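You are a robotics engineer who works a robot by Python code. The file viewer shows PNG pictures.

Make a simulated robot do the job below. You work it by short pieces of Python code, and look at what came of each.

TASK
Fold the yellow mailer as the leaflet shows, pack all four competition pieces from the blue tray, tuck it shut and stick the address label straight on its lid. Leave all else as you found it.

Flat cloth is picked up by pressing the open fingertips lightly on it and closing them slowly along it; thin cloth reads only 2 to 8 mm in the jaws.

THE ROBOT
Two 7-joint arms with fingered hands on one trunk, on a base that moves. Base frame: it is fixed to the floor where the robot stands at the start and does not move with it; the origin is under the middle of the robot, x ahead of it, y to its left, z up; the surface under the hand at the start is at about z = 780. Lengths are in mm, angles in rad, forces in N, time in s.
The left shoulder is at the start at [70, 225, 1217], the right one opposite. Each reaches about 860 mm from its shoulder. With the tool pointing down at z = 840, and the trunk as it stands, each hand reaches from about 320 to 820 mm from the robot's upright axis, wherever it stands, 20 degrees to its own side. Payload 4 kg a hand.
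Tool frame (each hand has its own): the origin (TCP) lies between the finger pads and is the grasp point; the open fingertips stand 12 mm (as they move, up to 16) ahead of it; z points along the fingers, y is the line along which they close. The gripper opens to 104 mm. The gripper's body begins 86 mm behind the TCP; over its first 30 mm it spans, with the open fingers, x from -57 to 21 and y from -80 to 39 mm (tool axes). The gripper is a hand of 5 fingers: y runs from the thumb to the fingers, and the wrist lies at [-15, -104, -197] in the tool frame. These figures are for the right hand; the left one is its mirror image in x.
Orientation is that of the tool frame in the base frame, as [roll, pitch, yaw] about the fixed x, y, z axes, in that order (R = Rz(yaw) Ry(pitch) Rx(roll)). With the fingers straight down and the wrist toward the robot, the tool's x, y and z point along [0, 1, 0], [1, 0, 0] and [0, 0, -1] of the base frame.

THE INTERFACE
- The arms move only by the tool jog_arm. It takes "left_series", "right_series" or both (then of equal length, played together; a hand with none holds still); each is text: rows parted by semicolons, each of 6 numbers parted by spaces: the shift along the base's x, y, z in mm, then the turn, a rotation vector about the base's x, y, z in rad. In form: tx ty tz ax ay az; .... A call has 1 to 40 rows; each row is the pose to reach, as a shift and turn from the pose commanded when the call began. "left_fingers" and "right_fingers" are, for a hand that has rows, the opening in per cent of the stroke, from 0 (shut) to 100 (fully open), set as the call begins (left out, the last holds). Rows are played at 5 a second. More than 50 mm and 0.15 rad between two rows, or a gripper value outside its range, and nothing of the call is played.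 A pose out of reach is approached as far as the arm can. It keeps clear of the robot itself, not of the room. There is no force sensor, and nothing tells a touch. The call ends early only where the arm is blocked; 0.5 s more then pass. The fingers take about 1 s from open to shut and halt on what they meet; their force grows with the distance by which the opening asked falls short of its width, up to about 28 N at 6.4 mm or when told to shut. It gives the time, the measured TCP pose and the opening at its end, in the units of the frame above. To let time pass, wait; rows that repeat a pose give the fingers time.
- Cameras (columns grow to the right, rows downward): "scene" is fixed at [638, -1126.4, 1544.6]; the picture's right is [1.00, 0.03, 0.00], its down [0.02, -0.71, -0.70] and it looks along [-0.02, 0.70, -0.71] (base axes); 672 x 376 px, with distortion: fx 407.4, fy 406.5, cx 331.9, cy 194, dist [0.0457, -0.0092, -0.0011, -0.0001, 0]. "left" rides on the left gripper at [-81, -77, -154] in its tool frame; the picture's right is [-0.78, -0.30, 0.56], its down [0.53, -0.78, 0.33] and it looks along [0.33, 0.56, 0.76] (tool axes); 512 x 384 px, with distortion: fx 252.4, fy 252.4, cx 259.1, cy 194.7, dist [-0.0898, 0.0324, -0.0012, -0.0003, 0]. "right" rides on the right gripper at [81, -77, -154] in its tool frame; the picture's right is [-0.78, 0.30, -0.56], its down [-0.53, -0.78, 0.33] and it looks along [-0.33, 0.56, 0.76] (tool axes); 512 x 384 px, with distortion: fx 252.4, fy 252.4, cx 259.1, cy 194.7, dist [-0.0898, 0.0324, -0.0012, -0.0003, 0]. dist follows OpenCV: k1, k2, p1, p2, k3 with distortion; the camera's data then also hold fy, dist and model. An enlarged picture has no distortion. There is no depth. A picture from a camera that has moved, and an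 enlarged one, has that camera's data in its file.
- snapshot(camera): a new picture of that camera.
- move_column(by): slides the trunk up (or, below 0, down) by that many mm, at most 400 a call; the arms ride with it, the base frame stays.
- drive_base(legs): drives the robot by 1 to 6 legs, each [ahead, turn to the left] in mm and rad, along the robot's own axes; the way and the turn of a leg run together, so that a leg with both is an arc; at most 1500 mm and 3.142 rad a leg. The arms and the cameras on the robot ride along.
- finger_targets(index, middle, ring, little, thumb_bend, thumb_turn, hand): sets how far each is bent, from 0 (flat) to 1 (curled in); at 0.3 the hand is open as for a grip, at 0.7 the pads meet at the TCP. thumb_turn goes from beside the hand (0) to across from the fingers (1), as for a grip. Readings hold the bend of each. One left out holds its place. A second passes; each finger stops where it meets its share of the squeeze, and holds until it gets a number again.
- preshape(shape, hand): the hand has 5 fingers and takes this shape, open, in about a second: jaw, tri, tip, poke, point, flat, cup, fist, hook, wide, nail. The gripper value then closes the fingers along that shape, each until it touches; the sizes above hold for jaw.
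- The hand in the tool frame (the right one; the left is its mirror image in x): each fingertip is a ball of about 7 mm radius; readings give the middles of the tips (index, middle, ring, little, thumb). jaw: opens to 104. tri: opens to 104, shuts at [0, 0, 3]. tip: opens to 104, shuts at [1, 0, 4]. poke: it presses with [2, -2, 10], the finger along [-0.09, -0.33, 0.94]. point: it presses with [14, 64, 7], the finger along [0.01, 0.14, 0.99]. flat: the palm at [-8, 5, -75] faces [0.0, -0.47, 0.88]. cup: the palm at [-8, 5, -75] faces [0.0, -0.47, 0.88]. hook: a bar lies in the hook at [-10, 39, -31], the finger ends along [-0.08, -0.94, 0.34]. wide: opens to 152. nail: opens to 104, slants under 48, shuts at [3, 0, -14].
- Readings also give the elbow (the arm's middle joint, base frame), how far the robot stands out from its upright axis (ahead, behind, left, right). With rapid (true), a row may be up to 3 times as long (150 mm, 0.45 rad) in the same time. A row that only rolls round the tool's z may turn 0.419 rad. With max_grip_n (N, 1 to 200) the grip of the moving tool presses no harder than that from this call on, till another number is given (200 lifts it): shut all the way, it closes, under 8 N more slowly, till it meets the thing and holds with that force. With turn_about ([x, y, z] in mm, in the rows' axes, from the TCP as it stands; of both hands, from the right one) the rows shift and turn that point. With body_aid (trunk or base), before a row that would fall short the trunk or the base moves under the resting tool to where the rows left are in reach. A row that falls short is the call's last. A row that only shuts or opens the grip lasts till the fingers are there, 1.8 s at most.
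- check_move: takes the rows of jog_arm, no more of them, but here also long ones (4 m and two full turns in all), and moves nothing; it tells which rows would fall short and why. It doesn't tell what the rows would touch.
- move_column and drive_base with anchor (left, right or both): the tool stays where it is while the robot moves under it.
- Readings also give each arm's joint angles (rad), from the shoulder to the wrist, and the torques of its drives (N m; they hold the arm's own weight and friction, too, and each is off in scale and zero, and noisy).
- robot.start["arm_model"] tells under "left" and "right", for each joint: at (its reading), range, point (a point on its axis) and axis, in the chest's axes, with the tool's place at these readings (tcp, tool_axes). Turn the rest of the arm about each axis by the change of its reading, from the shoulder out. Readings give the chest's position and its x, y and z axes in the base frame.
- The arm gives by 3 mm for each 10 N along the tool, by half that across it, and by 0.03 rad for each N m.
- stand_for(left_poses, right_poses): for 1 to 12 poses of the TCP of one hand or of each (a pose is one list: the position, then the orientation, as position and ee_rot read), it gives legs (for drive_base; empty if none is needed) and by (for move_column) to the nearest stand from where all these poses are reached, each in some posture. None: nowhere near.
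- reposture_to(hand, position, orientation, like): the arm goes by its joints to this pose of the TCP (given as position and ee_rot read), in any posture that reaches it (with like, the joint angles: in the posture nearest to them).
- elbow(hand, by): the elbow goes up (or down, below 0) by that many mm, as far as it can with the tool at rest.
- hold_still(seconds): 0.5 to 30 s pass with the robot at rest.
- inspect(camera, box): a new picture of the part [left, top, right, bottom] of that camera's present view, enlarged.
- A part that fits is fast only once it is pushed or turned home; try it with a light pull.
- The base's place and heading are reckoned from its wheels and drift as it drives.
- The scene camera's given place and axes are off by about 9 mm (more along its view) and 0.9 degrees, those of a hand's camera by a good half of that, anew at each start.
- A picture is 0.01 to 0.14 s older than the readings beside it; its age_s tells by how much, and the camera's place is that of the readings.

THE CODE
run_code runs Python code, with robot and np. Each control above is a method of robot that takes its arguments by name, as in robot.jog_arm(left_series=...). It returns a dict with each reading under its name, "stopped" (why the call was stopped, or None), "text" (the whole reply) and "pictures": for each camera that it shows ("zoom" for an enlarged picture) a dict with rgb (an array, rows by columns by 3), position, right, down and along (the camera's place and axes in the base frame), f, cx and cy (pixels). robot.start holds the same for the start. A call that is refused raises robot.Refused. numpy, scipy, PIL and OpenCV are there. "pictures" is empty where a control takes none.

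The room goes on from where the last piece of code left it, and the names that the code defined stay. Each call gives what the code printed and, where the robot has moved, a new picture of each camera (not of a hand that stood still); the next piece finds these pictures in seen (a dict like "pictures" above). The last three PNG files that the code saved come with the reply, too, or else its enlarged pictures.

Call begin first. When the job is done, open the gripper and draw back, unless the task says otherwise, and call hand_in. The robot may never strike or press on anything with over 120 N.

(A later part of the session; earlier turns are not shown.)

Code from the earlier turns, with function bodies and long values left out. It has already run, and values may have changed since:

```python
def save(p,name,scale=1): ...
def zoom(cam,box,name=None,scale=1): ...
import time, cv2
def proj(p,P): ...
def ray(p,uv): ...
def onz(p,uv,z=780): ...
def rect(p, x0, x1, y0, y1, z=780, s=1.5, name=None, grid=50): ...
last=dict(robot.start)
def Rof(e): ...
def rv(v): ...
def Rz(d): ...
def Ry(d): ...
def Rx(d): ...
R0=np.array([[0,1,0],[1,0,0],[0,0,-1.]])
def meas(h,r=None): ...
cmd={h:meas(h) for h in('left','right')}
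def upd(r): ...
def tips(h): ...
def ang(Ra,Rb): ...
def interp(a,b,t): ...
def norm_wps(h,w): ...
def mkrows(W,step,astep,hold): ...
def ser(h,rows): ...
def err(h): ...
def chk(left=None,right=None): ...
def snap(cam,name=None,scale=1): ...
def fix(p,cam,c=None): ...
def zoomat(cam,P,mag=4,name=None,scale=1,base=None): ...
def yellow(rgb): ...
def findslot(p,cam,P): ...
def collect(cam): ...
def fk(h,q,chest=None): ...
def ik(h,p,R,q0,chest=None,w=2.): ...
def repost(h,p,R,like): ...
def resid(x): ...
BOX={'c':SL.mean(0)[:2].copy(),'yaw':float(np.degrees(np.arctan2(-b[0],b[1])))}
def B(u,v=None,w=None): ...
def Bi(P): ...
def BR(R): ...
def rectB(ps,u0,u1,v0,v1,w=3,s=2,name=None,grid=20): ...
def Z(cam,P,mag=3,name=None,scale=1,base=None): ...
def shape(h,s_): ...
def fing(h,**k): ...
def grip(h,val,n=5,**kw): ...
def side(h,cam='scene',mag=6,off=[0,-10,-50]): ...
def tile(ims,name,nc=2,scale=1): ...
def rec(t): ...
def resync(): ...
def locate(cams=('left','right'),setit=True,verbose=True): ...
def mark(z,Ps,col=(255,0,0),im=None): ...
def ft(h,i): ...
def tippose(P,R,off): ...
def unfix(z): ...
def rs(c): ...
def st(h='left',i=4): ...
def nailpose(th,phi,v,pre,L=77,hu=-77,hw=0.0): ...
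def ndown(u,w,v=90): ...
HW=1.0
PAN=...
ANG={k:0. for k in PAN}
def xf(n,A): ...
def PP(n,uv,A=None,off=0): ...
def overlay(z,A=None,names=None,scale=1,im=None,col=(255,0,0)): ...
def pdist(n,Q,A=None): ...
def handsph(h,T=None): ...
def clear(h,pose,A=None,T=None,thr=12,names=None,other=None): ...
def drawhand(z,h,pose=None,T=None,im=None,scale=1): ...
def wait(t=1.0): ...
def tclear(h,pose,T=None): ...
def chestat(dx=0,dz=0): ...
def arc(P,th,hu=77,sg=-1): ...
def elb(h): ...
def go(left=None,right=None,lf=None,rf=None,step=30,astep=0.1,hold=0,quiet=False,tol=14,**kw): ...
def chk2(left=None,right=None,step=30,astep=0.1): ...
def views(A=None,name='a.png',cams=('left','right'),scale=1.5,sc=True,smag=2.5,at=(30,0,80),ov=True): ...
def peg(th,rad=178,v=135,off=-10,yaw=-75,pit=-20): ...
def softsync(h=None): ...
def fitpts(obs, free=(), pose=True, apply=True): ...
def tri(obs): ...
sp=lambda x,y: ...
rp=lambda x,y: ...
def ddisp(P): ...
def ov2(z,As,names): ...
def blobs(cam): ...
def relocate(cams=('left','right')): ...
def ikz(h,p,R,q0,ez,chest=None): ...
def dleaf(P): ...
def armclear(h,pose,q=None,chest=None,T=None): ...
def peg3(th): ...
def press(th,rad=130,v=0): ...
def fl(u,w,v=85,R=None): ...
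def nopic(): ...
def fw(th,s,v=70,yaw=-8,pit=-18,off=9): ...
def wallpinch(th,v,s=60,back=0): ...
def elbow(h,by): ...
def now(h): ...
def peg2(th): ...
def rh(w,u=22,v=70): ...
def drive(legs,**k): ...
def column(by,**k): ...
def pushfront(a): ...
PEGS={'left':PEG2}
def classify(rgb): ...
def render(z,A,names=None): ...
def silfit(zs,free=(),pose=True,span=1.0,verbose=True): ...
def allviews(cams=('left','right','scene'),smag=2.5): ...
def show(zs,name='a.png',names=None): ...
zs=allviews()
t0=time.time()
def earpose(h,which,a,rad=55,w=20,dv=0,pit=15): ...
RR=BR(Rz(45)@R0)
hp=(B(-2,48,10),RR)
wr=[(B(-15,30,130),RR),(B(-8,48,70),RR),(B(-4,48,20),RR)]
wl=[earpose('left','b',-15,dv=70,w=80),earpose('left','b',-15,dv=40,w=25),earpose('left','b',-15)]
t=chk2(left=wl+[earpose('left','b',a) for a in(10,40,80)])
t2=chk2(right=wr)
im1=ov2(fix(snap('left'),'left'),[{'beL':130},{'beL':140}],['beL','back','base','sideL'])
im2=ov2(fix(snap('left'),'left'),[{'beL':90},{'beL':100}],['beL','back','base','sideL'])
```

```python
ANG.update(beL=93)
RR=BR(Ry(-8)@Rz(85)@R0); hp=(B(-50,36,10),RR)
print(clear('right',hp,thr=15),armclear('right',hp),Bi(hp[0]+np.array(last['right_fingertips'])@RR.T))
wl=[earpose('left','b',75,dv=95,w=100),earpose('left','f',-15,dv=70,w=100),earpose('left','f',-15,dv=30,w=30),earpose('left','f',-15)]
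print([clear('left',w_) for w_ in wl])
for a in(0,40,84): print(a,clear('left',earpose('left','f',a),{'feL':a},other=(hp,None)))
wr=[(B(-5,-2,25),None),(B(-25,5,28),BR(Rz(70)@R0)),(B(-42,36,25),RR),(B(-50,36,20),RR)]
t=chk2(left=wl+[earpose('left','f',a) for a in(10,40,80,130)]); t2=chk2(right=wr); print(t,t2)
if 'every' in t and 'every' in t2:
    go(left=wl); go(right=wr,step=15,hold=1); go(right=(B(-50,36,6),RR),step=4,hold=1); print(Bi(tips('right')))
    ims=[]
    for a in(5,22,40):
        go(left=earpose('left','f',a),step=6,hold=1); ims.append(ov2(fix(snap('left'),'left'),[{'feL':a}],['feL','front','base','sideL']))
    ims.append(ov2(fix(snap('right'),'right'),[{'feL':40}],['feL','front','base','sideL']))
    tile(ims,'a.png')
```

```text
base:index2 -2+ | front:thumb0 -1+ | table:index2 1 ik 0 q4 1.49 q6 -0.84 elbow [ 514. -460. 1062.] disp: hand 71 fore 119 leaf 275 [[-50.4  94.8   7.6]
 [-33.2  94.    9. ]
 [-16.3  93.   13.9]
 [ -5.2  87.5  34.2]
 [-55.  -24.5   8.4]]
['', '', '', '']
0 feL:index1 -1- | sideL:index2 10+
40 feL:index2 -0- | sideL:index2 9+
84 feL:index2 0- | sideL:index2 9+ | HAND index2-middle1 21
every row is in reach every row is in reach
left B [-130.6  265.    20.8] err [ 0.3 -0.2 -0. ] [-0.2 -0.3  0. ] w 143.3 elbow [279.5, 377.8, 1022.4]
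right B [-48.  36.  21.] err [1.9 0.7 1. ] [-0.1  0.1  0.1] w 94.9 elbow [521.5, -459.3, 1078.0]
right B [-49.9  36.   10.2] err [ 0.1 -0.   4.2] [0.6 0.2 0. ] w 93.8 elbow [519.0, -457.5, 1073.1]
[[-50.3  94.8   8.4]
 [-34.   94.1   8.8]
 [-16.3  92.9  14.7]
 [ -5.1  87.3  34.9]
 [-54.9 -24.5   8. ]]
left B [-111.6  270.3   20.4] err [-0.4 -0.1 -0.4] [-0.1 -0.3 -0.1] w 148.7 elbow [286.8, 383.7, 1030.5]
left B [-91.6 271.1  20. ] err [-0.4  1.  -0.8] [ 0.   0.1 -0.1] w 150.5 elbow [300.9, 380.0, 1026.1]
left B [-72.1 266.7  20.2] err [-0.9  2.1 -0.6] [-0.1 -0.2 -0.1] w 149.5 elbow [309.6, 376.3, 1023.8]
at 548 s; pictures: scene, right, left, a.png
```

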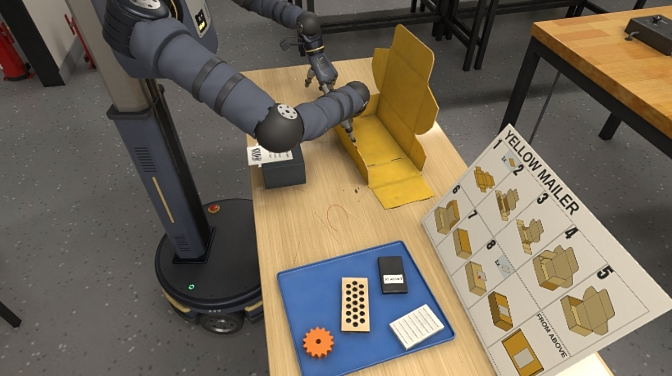

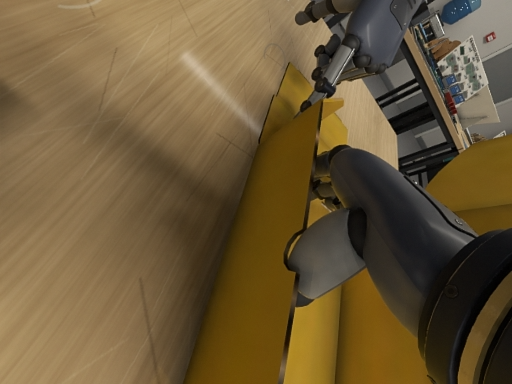

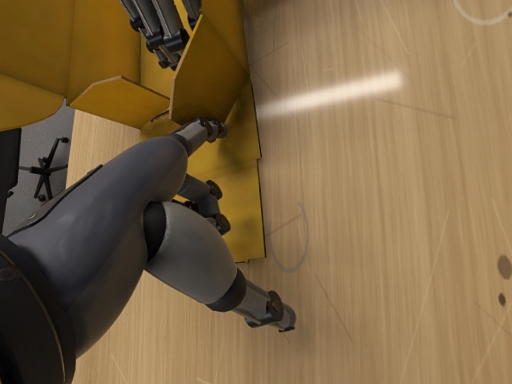

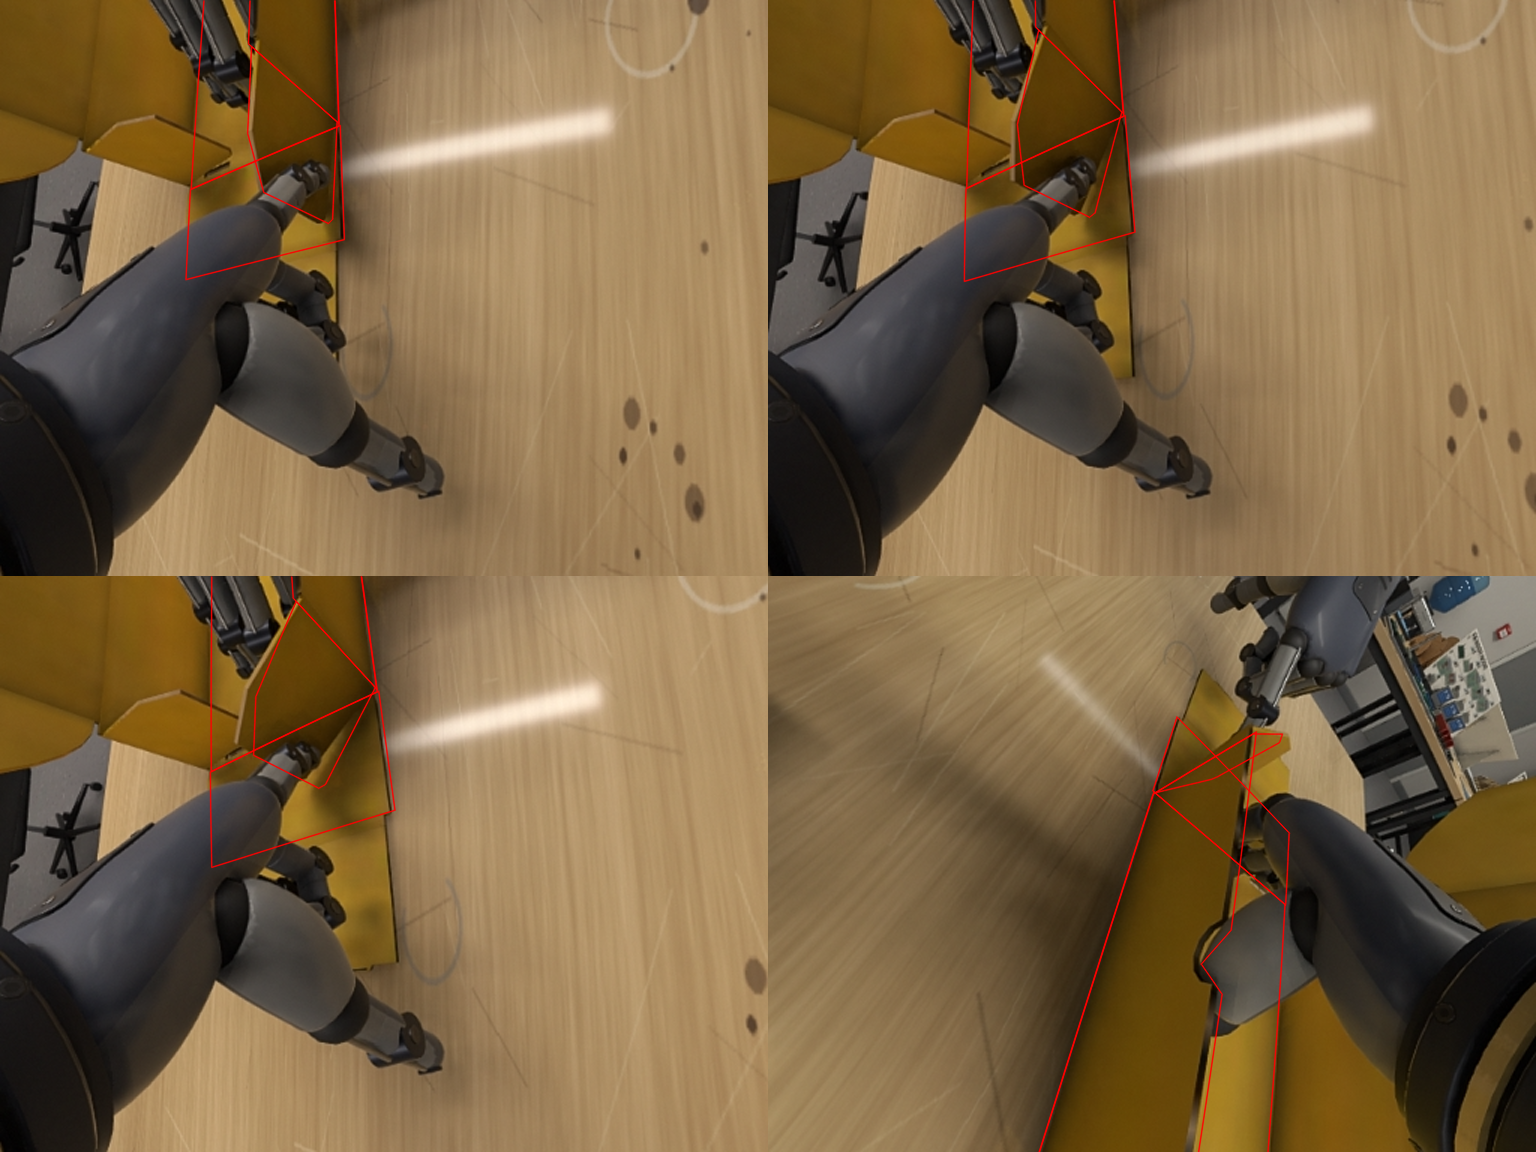

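```python
go(left=[earpose('left','f',a) for a in(52,64,74)],step=8,hold=1)
go(left=[earpose('left','f',a) for a in(55,40,25)],step=12)
go(right=[(B(-49,36,22),RR),(B(-49,-22,22),RR)],step=15); go(right=(B(-50,-22,6),RR),step=5,hold=1); print(Bi(tips('right')))
for a in(110,125,135): print(a,clear('left',earpose('left','f',a),{'feL':a+4},other=(meas('right'),None)),'##',clear('right',meas('right'),{'feL':a+6},names=['feL'],thr=30))
go(left=[earpose('left','f',a) for a in(45,62,78,92,104,114,124,132)],step=8,hold=3)
im1=ov2(fix(snap('left'),'left'),[{'feL':130},{'feL':140}],['feL','front','base','sideL'])
go(left=[earpose('left','f',a) for a in(118,100,80)]+[earpose('left','f',80,dv=40,w=40)],step=12,hold=2)
im2=ov2(fix(snap('left'),'left'),[{'feL':90},{'feL':100}],['feL','front','base','sideL'])
tile([im1,im2],'a.png')
```

```text
left B [-43.9 241.8  21.4] err [-0.3 -0.1  0.6] [-0.1  0.   0. ] w 132.7 elbow [342.1, 355.4, 1016.9]
left B [-87.9 269.6  20.4] err [ 0.2  0.2 -0.4] [-0.  -0.3 -0.1] w 143.1 elbow [299.6, 377.9, 1028.3]
right B [-48.3 -22.3  22.6] err [ 0.8 -0.   0.6] [ 0.2 -0.1  0. ] w 99.4 elbow [508.3, -489.9, 1079.7]
right B [-49.2 -22.5   9. ] err [ 0.9 -0.2  3. ] [ 0.6 -0.1  0.1] w 99.2 elbow [505.7, -491.7, 1074.1]
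[[-49.7  36.3   7.1]
 [-32.6  34.9   7.2]
 [-15.7  34.5  13.6]
 [ -4.6  28.9  33.9]
 [-53.2 -82.1   6.5]]
110 base:index2 9+ | feL:index2 4- ## table:thumb2 -1
125 base:index2 9+ | feL:index2 4- ## feL:middle1 25+ | table:thumb2 -1
135 base:index2 9+ | feL:index2 4- | HAND index2-middle1 32 ## feL:middle1 14+ | table:thumb2 -1
left B [-43.8 188.5  21. ] err [0.1 0.3 0.2] [ 0.  -0.1  0.4] w 139.9 elbow [370.3, 317.7, 995.3]
left B [-39.2 276.2  40.7] err [ 1.   0.1 -0.1] [-0.1 -0.2 -0.2] w 142.5 elbow [325.1, 380.6, 1037.7]
at 565 s; pictures: scene, right, left, a.png
```

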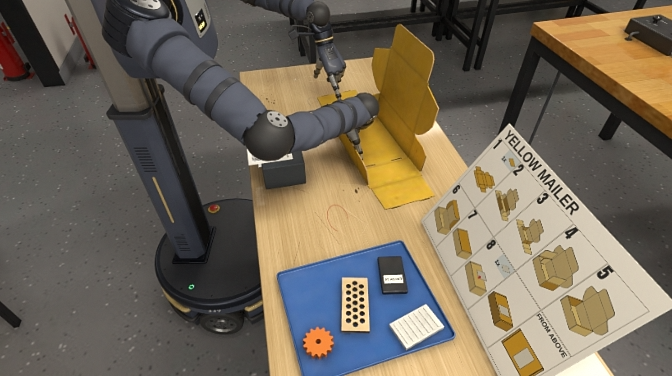

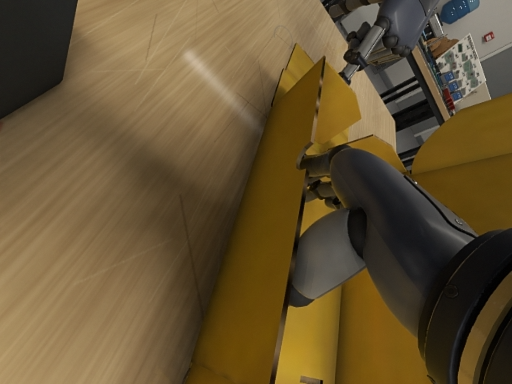

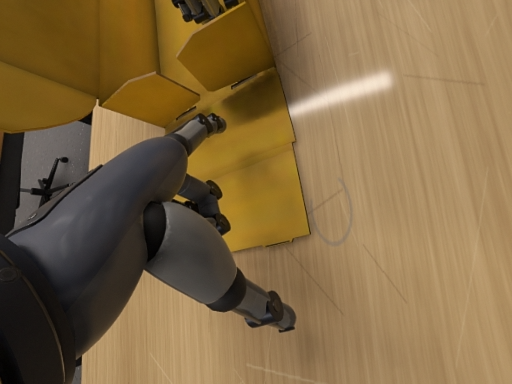

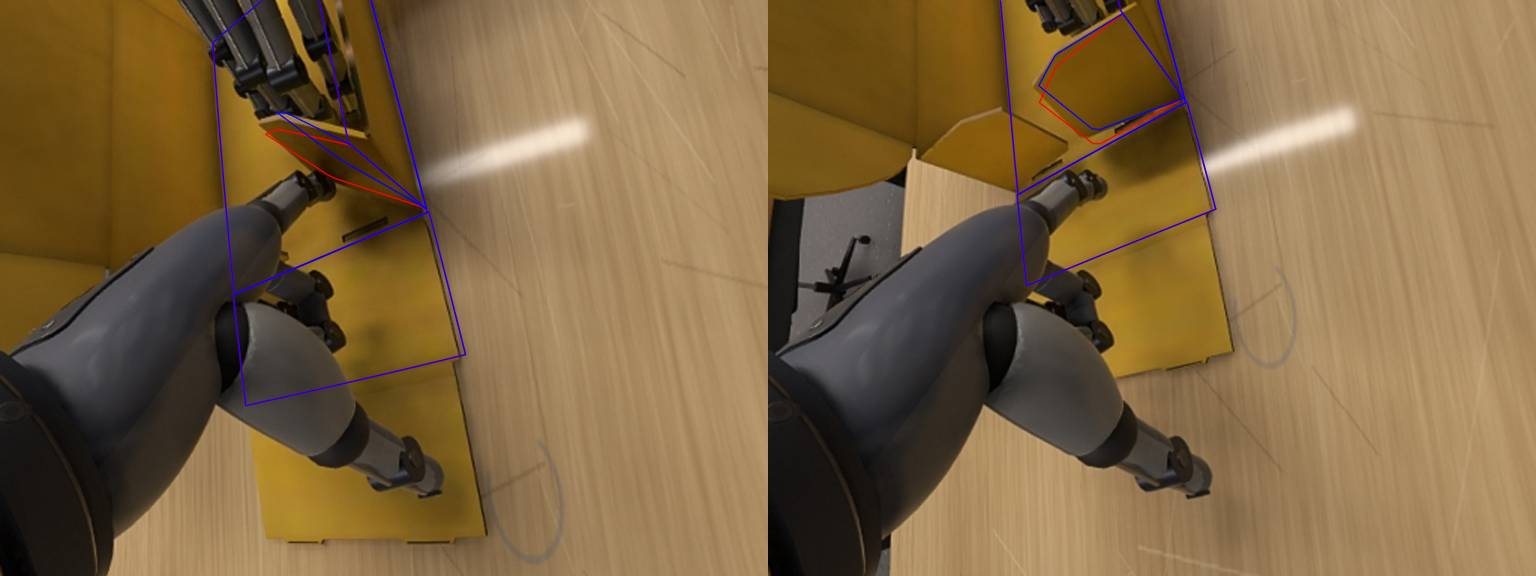

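```python
ANG.update(feL=94)
go(left=[earpose('left','f',80,dv=110,w=130),(B(-60,290,180),BR(Rz(-60)@R0))])
go(right=[(B(-42,-22,25),RR),(B(-40,-22,110),BR(Rz(75)@R0)),(B(-70,-60,150),BR(Rz(25)@R0))],step=20)
shape('right','tri'); grip('right',40,4)
zs=allviews(); silfit(zs,['back','lid'],span=.5)
def wallpinch(th,v,s=58,back=0,yaw=0):
    t=np.radians(th); return (B(-77-(s+back)*np.cos(t),v,HW+(s+back)*np.sin(t)),BR(Ry(th-90)@Rz(yaw)@R0))
wr=[wallpinch(89,-30,back=60),wallpinch(89,-30)]
print(armclear('right',wr[1]),clear('right',wr[1],other=(meas('left'),None)),chk2(right=wr))
show(zs)
```

```text
left B [-60.  290.4 182.4] err [-0.1  0.3  2.4] [-0.2 -0.3 -0. ] w 142.6 elbow [267.8, 440.5, 1149.5]
right B [-71.3 -59.4 149.9] err [-1.4  0.1 -0.1] [ 0.4 -0.2 -0.1] w 100.9 elbow [481.3, -563.9, 1152.3]
silfit [ 714.9 -111.8] 20.75 {'back': 78.4, 'lid': 5.8} cost 5573 -> 2905
ik 0 q4 2.03 q6 -1.18 elbow [ 483. -520. 1068.] disp: hand 88 fore 127 leaf 294 front:ring1 10- every row is in reach
at 575 s; pictures: scene, right, left, a.png, s_a.png
```

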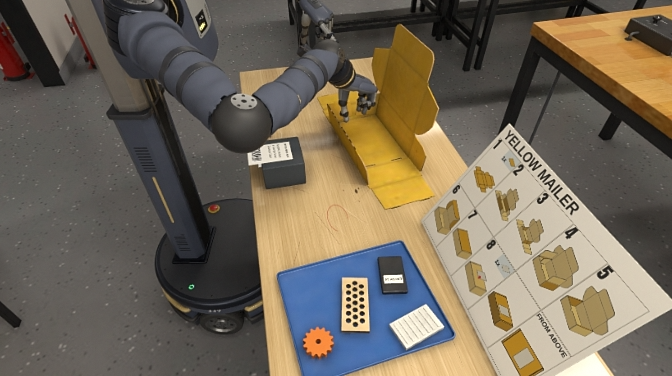

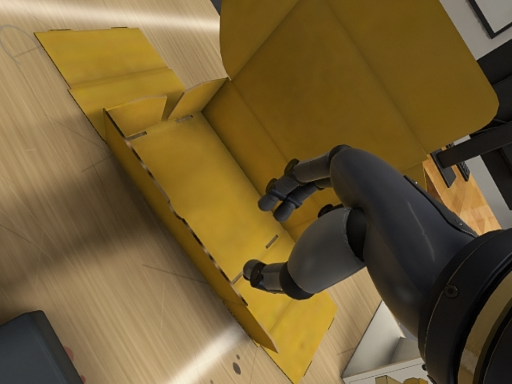

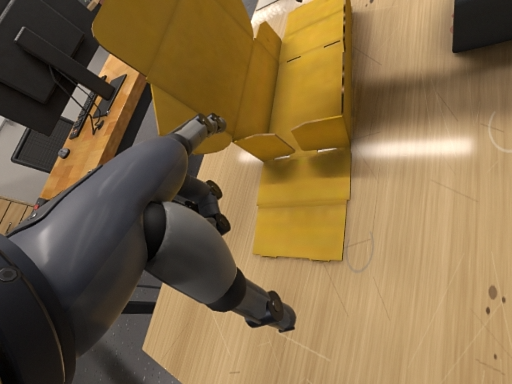

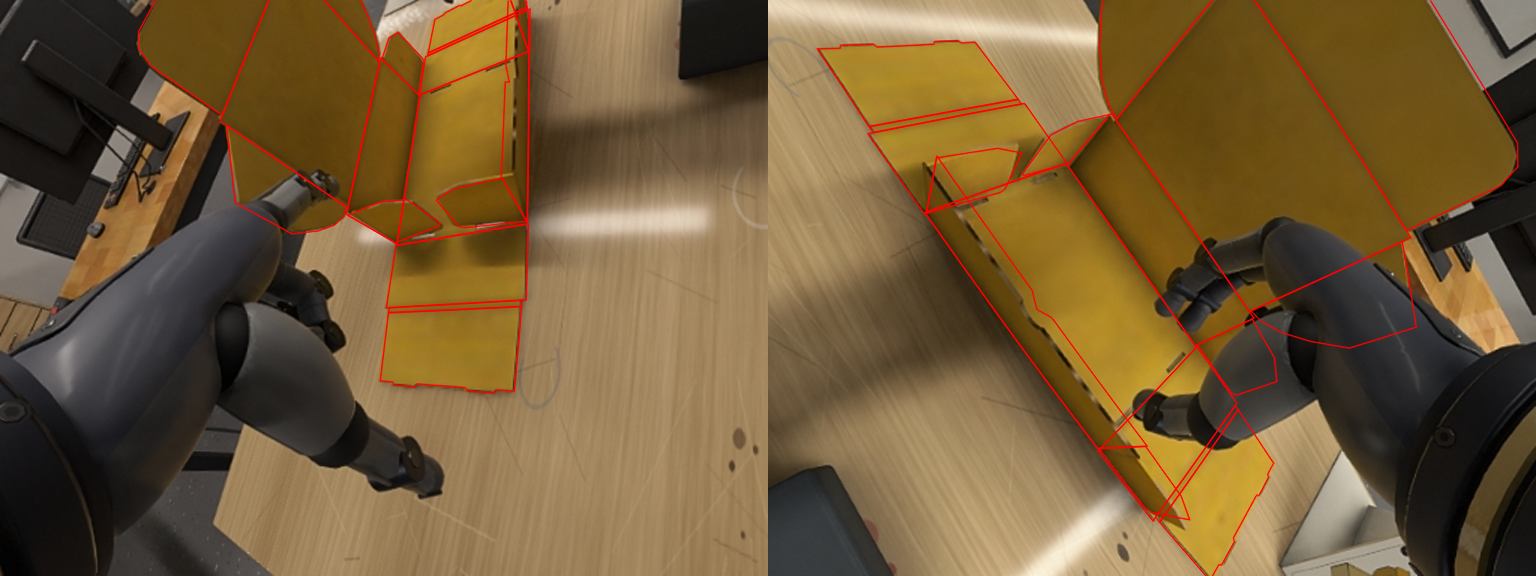

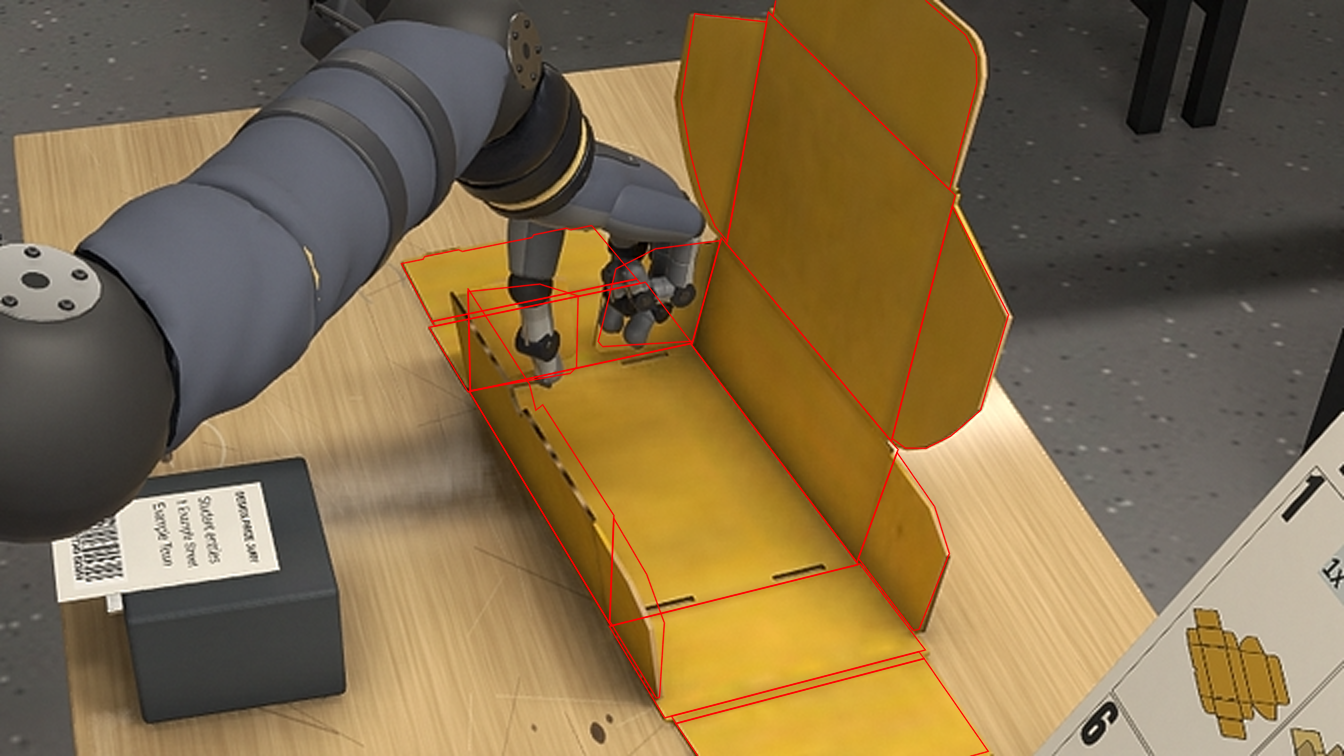

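```python
ANG.update(front=82,back=79.5,lid=4.5)
go(right=wallpinch(83,-30,back=60)); go(right=wallpinch(83,-30),step=15,hold=1)
grip('right',0,6,max_grip_n=22); print(Bi(tips('right'))[[0,1,4]])
c0=BOX['c'].copy(); y0=BOX['yaw']; c1=np.array([722.,-45]); y1=1.0
wr=[]
for f in np.linspace(0,1,9)[1:]:
    BOX['c']=c0+(c1-c0)*f; BOX['yaw']=y0+(y1-y0)*f
    p,R=wallpinch(83+4*f,-30); wr.append((p+[0,0,2 if f<1 else 0],R))
t=chk2(right=wr); print(t,armclear('right',wr[-1]))
go(right=wr,step=8,hold=1)
go(left=(B(-70,230,170),BR(Rz(-50)@R0)),hold=1)
ANG['front']=87
zs=allviews(); silfit(zs,['back','lid']); show(zs); print(Bi(meas('right')[0]))
```

```text
right B [-90.4 -28.9 119. ] err [0.5 1.4 0.9] [ 0.2  0.1 -0.3] w 42.3 elbow [482.6, -538.1, 1095.9]
right B [-85.8 -28.7  60.6] err [-2.1  0.6  2. ] [ 0.2 -0.1 -0.1] w 42.3 elbow [471.9, -532.7, 1067.1]
[[-80.1 -19.1  57. ]
 [-80.  -36.6  58.8]
 [-92.6 -27.8  57.6]]
every row is in reach ik 0 q4 1.88 q6 -1.61 elbow [ 513. -404. 1025.] disp: hand 127 fore 115 leaf 349
right B [-79.9 -29.   60. ] err [0.1 1.  1.1] [-0.2 -0.1  0.2] w 0.0 elbow [514.0, -401.3, 1023.9]
left B [-70.1 230.5 168.6] err [-0.1  0.5 -1.4] [-0.3  0.1 -0.1] w 142.6 elbow [318.0, 414.1, 1095.6]
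silfit [714.9 -37.1] 7.75 {'back': 81.0, 'lid': 3.8} cost 24334 -> 2410
[-76.3 -28.4  59.4]
at 587 s; pictures: scene, right, left, a.png, s_a.png
```

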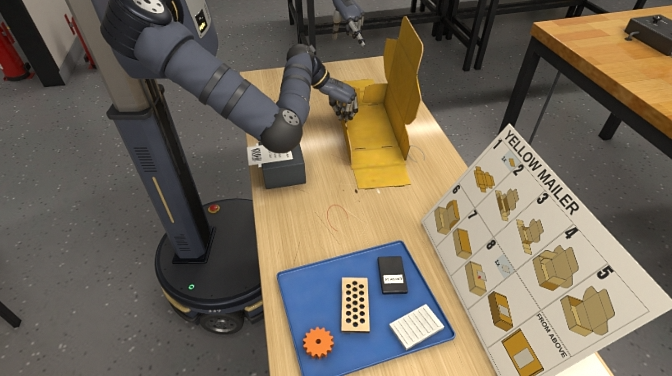

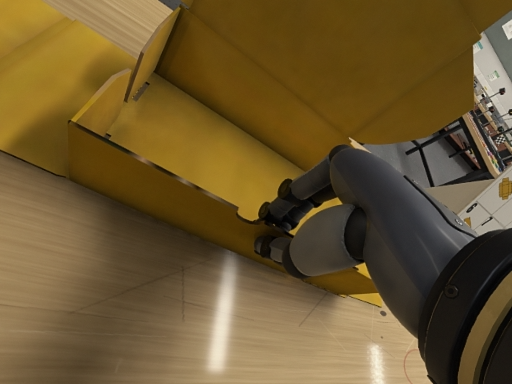

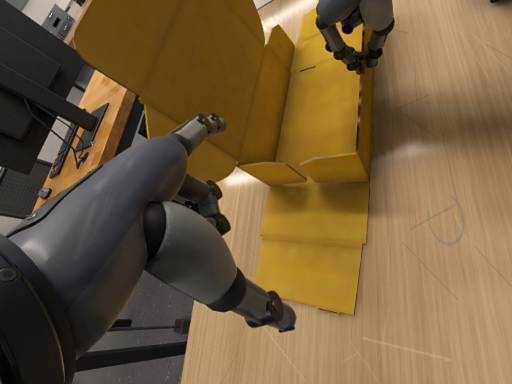

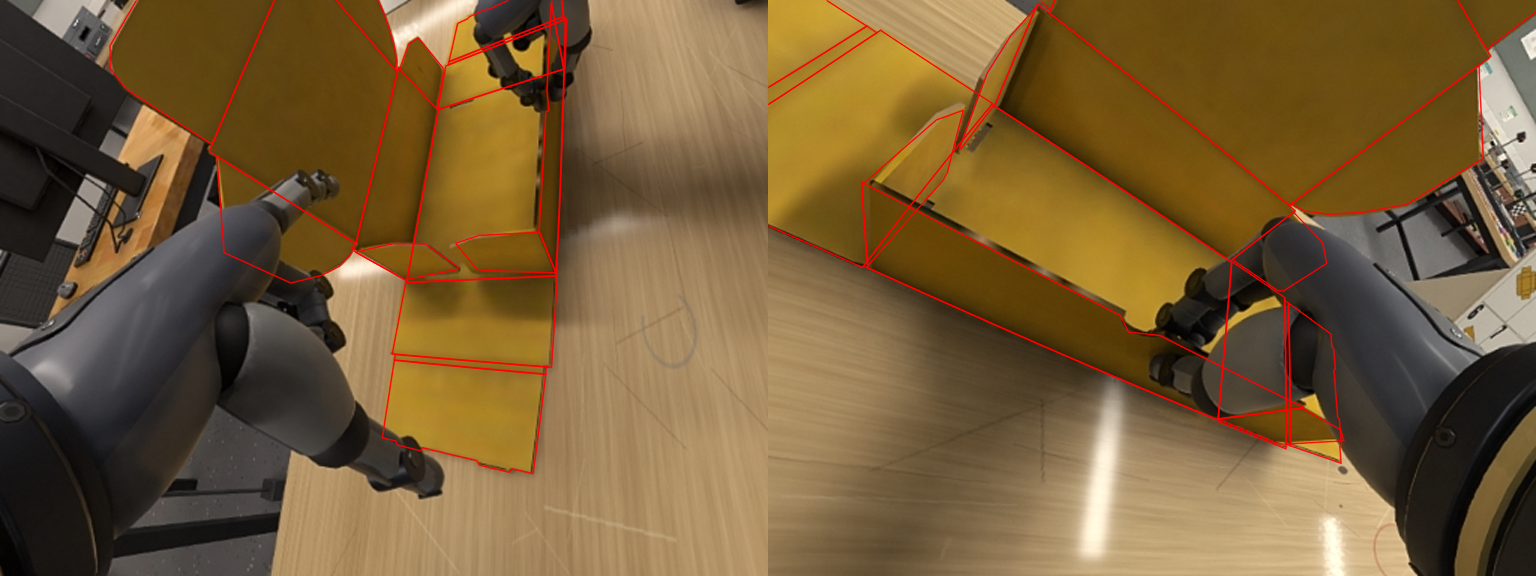

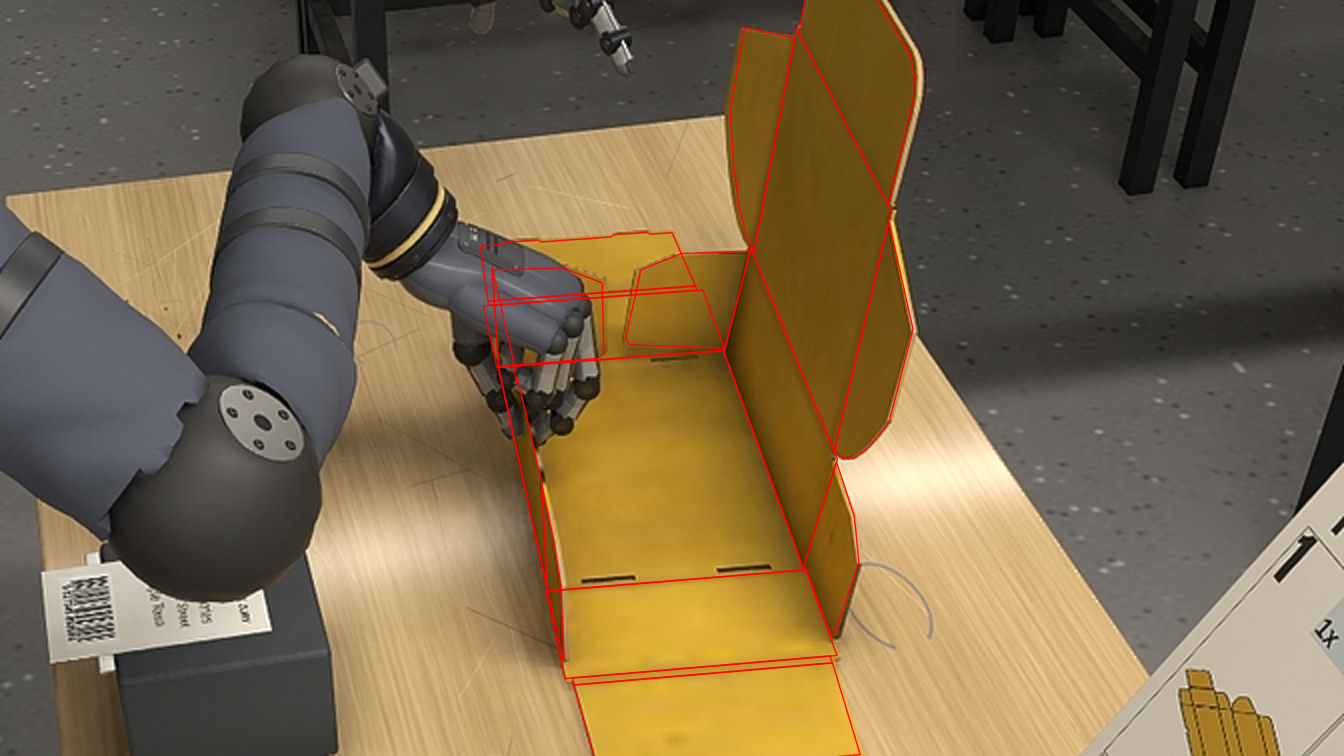

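```python
p,R=cmd['right']
go(right=[(p+[-5,3,2],Rz(-5)@R),(p+[-10,5,1],Rz(-9)@R)],step=4,astep=0.03,hold=2)
grip('right',40,4)
go(right=[(cmd['right'][0]+[-5,0,70],None),(B(-70,-170,170),BR(Rz(35)@R0))])
shape('right','tip'); shape('left','jaw'); fing('right',index=0.0); wait(2)
PEGS['right']=np.array(last['right_fingertips']); print(PEGS['right'],last['left_fingertips'])
BOX['yaw']-=5
zs=allviews(); silfit(zs,['back','lid']); show(zs)
```

```text
right B [-86.  -21.4  59.4] err [-0.   1.5 -0.5] [-0.1 -0.1 -0.1] w 0.0 elbow [507.6, -377.5, 1012.0]
right B [ -71.9 -172.   169.9] err [-1.6 -2.3 -0.1] [ 0.  -0.1  0.2] w 42.8 elbow [460.9, -574.4, 1125.9]
[[  9.2  73.4  -4.3]
 [ -9.6  -3.4 -47.4]
 [-24.6  -7.8 -55.8]
 [-37.   -7.9 -62.3]
 [  0.6 -60.8   1.8]] [[-5.4, 59.3, 3.3], [10.8, 59.0, 4.2], [27.0, 60.2, 0.2], [44.2, 57.0, -19.6], [-1.3, -58.4, 1.9]]
silfit [708.9 -40.9] 0.63 {'back': 81.0, 'lid': 4.5} cost 10736 -> 2317
at 600 s; pictures: scene, right, left, a.png, s_a.png
```

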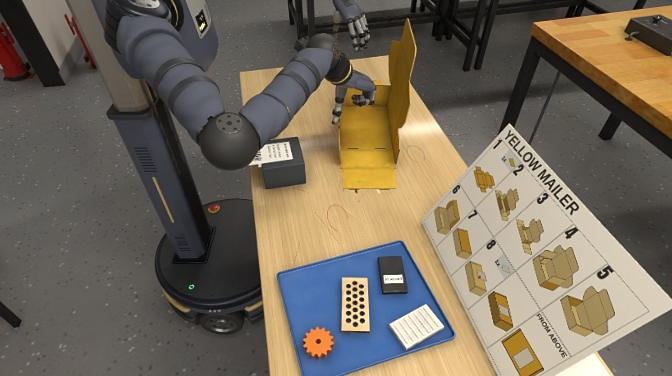

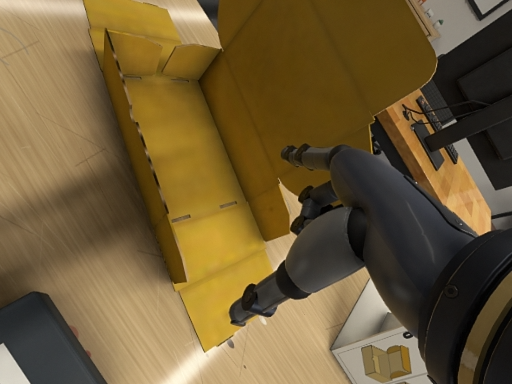

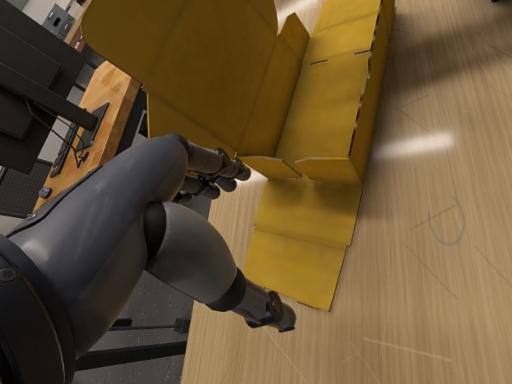

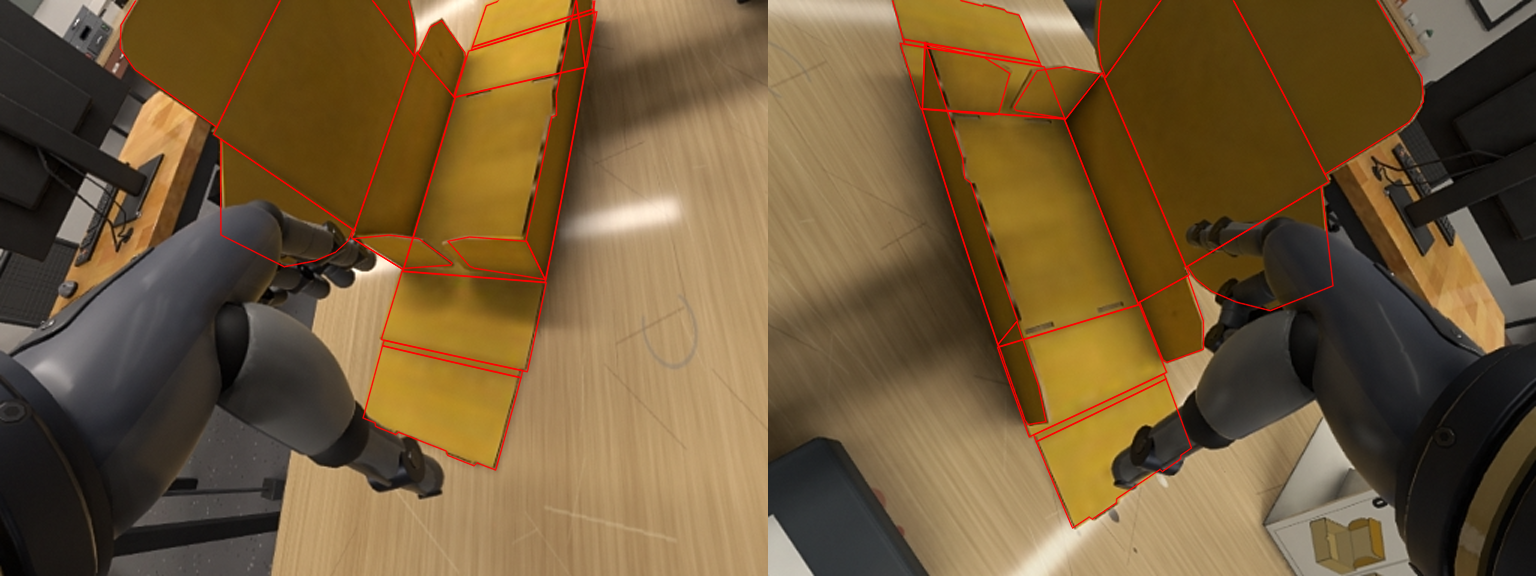

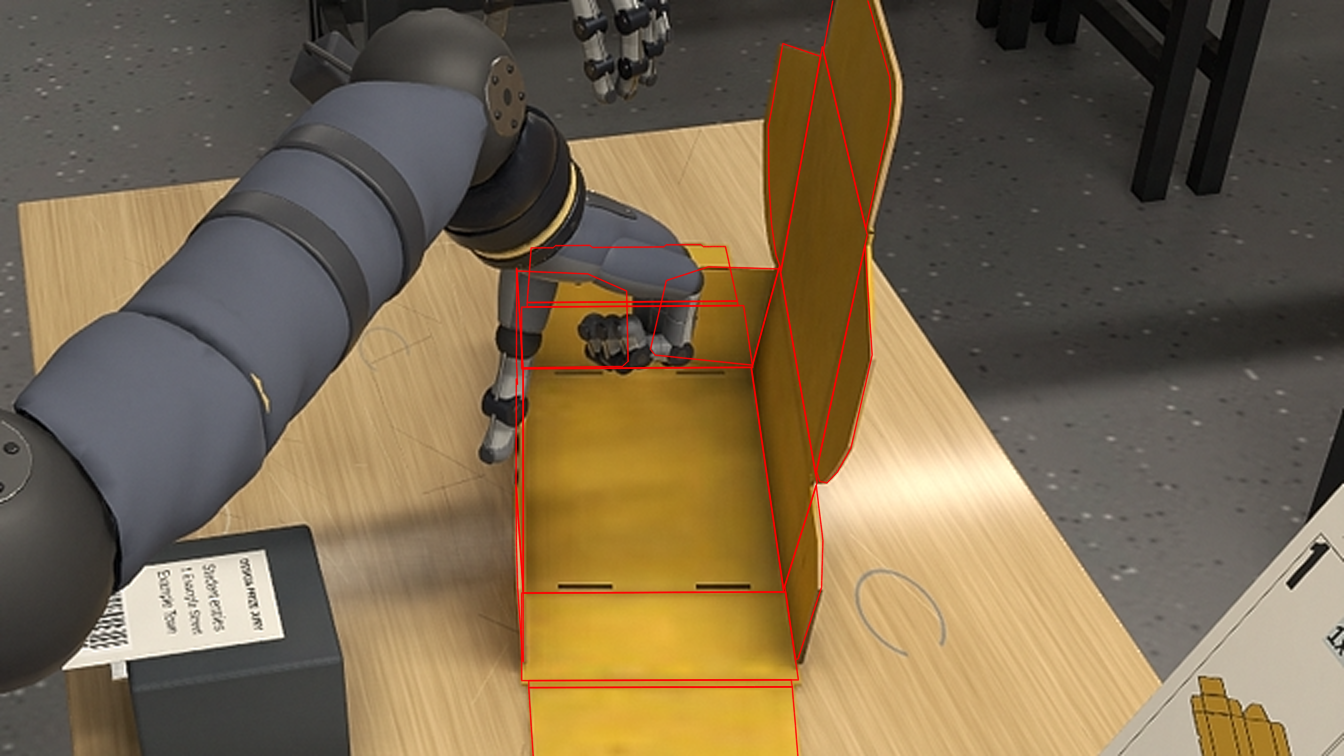

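```python
wait(1.0); PEGS['right']=np.array(last['right_fingertips']); print(PEGS['right'][0])
RL=BR(Rz(-45)@R0); hp=(B(-5,-48,10),RL)
print(clear('left',hp,thr=15),armclear('left',hp))
for wh,a in(('b',-15),('b',10),('b',80),('f',-15),('f',20)): print(wh,a,clear('right',earpose('right',wh,a),{wh+'eR':max(a,0)},other=(hp,None)),armclear('right',earpose('right',wh,a)))
wl=[(B(-30,60,150),RL),(B(-15,-30,130),RL),(B(-10,-48,70),RL),(B(-6,-48,20),RL)]; print([clear('left',w_) for w_ in wl])
wr=[earpose('right','b',40,dv=80,w=130),earpose('right','b',-12,dv=60,w=70),earpose('right','b',-12,dv=35,w=25),earpose('right','b',-12)]; print([(clear('right',w_),armclear('right',w_)[-9:]) for w_ in wr])
t=chk2(right=wr+[earpose('right','b',a) for a in(10,40,80,130)]); t2=chk2(left=wl); print(t,t2)
if 'every' in t and 'every' in t2 and PEGS['right'][0][1]>93:
    go(right=wr); go(left=wl,step=25,hold=1); go(left=(B(-5,-48,6),RL),step=4,hold=1); print(Bi(tips('left')))
    ims=[]
    for a in(5,22,40):
        go(right=earpose('right','b',a),step=6,hold=1); ims.append(ov2(fix(snap('right'),'right'),[{'beR':a}],['beR','back','base','sideR']))
    tile(ims,'a.png')
```

```text
[ 12.   99.  -27.8]
base:middle2 -4+ | back:little2 6+ | table:middle2 -1 ik 0 q4 1.58 q6 -1.07 elbow [420. 211. 958.] disp: hand 128 fore 206 leaf 315
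b -15 beR:index0 4- ik 0 q4 0.88 q6 -1.22 elbow [ 521. -460. 1075.] disp: hand 185 fore 190 leaf 79
b 10 beR:index0 -6- | sideR:index2 10+ ik 0 q4 0.97 q6 -1.24 elbow [ 513. -475. 1074.] disp: hand 176 fore 192 leaf 81
b 80 beR:index2 -0- | sideR:index2 10+ | HAND index2-index2 31 ik 0 q4 1.44 q6 -1.08 elbow [ 482. -524. 1078.] disp: hand 120 fore 169 leaf 166
f -15 feR:index1 12- ik 0 q4 2.00 q6 -0.91 elbow [ 404. -606. 1111.] disp: hand 30 fore 117 leaf 252
f 20 feR:index1 -2- | sideR:index2 10+ ik 0 q4 1.87 q6 -0.94 elbow [ 419. -595. 1105.] disp: hand 60 fore 130 leaf 220
['', '', '', 'base:middle2 6+ | back:little2 8+ | table:middle2 9']
[('', ' leaf 112'), ('', '9 leaf 67'), ('', '4 leaf 56'), ('beR:index0 1-', '0 leaf 79')]
every row is in reach every row is in reach
right B [  91.6 -272.8   18. ] err [-0.5  1.4 -0.8] [0.1 0.1 0. ] w 147.0 elbow [526.3, -469.4, 1093.6]
left B [ -6.2 -45.9  19. ] err [-0.2  2.1 -1. ] [-0.1  0.1 -0.2] w 95.6 elbow [434.8, 223.3, 971.1]
left B [ -4.3 -47.5  11.3] err [0.7 0.5 5.3] [-0.7 -0.8 -0.1] w 94.4 elbow [428.6, 226.5, 968.0]
[[ 33.8 -93.3   9.2]
 [ 44.  -81.    9.8]
 [ 57.3 -71.1  12.3]
 [ 67.  -56.4  32.1]
 [-46.4  -5.5   9. ]]
right B [  81.5 -277.5   18.5] err [ 0.1  0.6 -0.3] [ 0.2 -0.1 -0.1] w 147.5 elbow [519.3, -480.4, 1095.2]
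right B [  69.6 -277.1   18.8] err [-0.1 -0.3  0. ] [-0.1 -0.3 -0.2] w 149.5 elbow [516.5, -489.2, 1089.4]
right B [  51.9 -270.4   18.9] err [-1.7 -0.   0.1] [-0.1 -0.2 -0.1] w 144.3 elbow [509.9, -501.4, 1091.6]
at 618 s; pictures: scene, right, left, a.png
```

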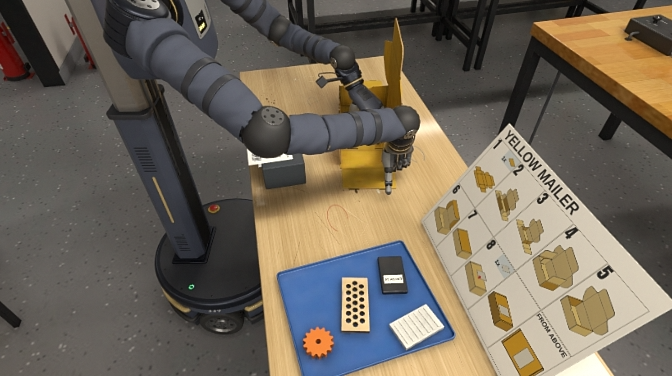

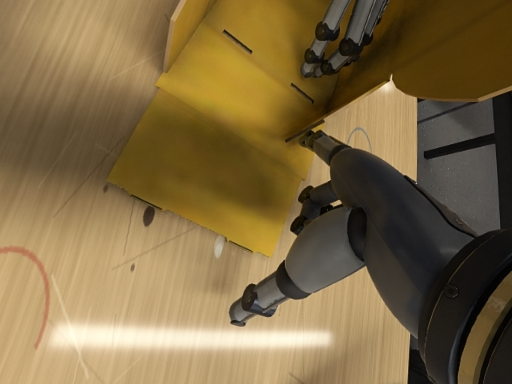

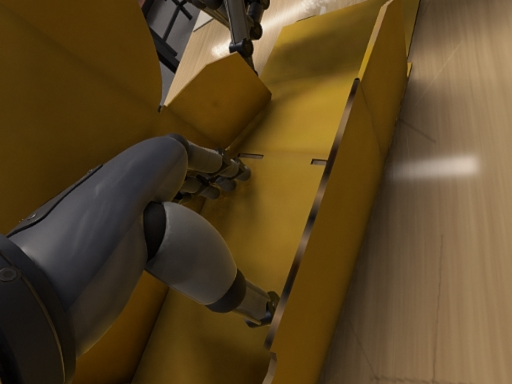

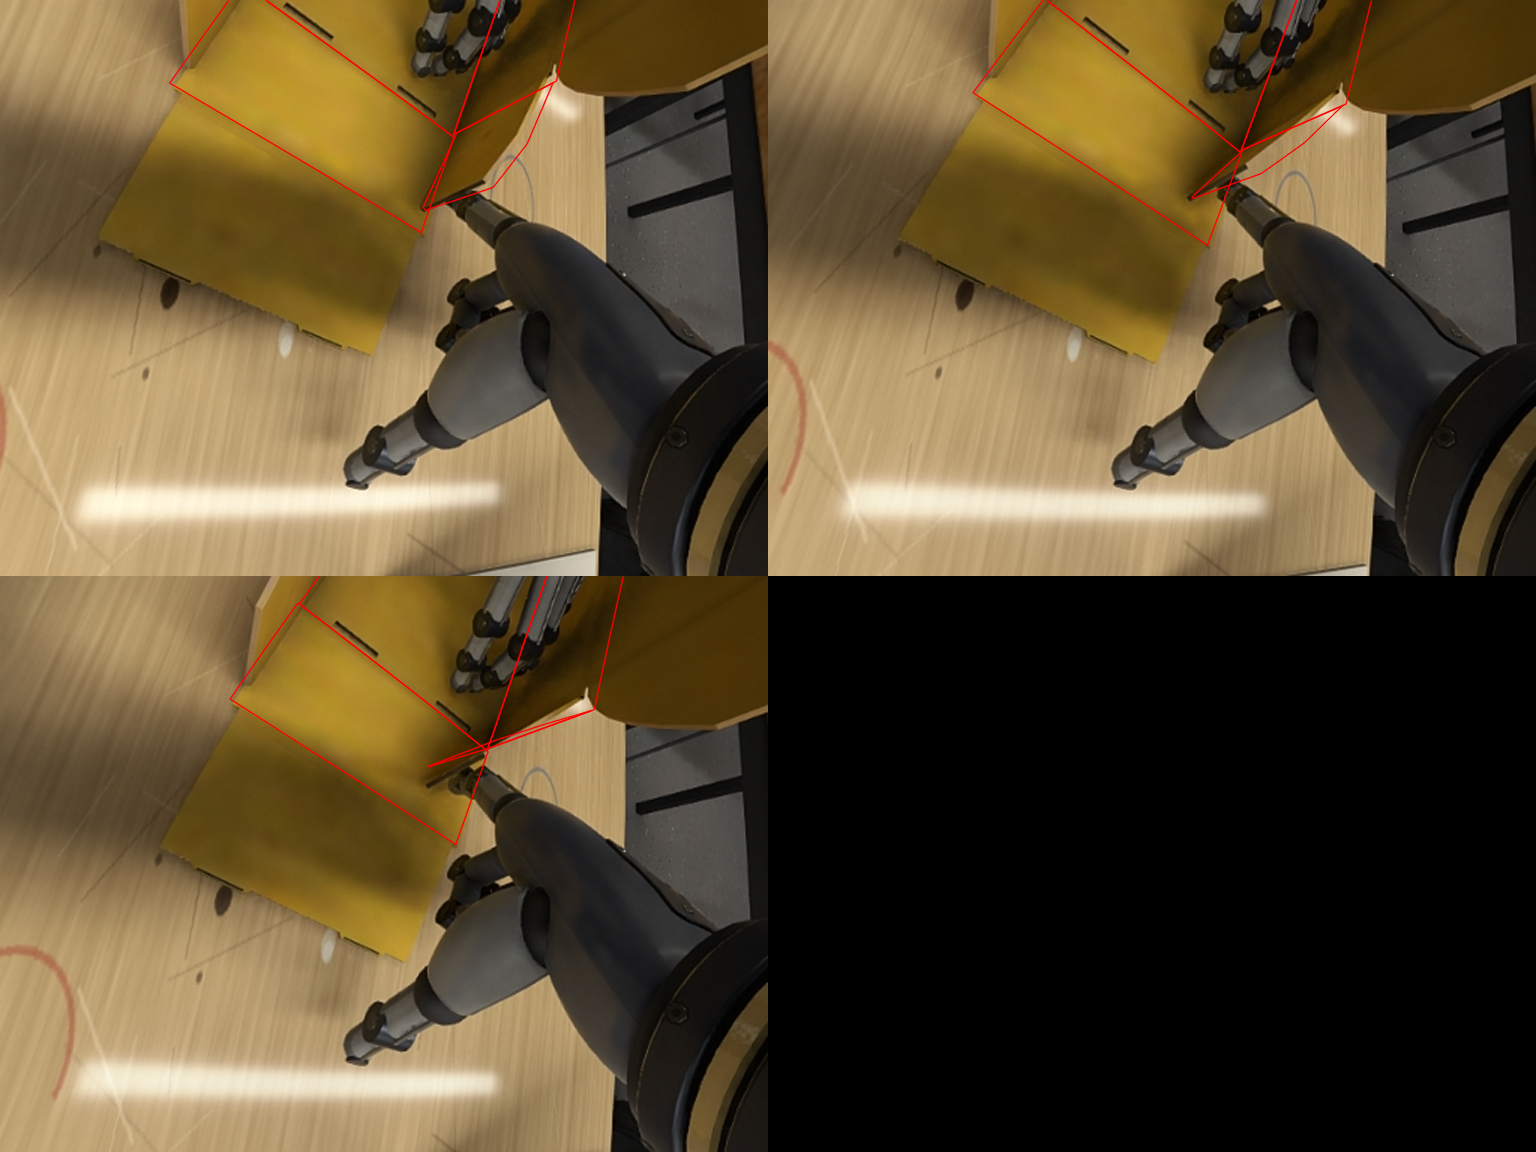

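```python
import inspect as _i
print(ANG, BOX)
for h in ('left','right'):
    print(h, meas(h), Bi(meas(h)[0]))
```

```text
{'base': 0.0, 'front': 87, 'back': 81.0, 'lid': 4.5, 'flap': 0, 'feL': 94, 'beL': 93, 'sideL': 0.0, 'spL': 0.0, 'inL': 0.0, 'wingL': 10.75, 'feR': 0, 'beR': 0, 'sideR': 0.0, 'spR': 0.0, 'inR': 0.0, 'wingR': 0} {'c': array([708.9, -40.9]), 'yaw': np.float64(0.6299999999999999)}
left (array([705. , -89.1, 793.6]), array([[ 0.7,  0.7,  0. ],
       [ 0.7, -0.7, -0. ],
       [ 0. ,  0. , -1. ]])) [ -4.4 -48.2  12.6]
right (array([ 763.7, -310.7,  799.9]), array([[-1. ,  0.1, -0. ],
       [ 0.1,  1. , -0.3],
       [-0. , -0.3, -1. ]])) [  51.9 -270.4   18.9]
at 618 s; pictures: none, as the robot has not moved
```

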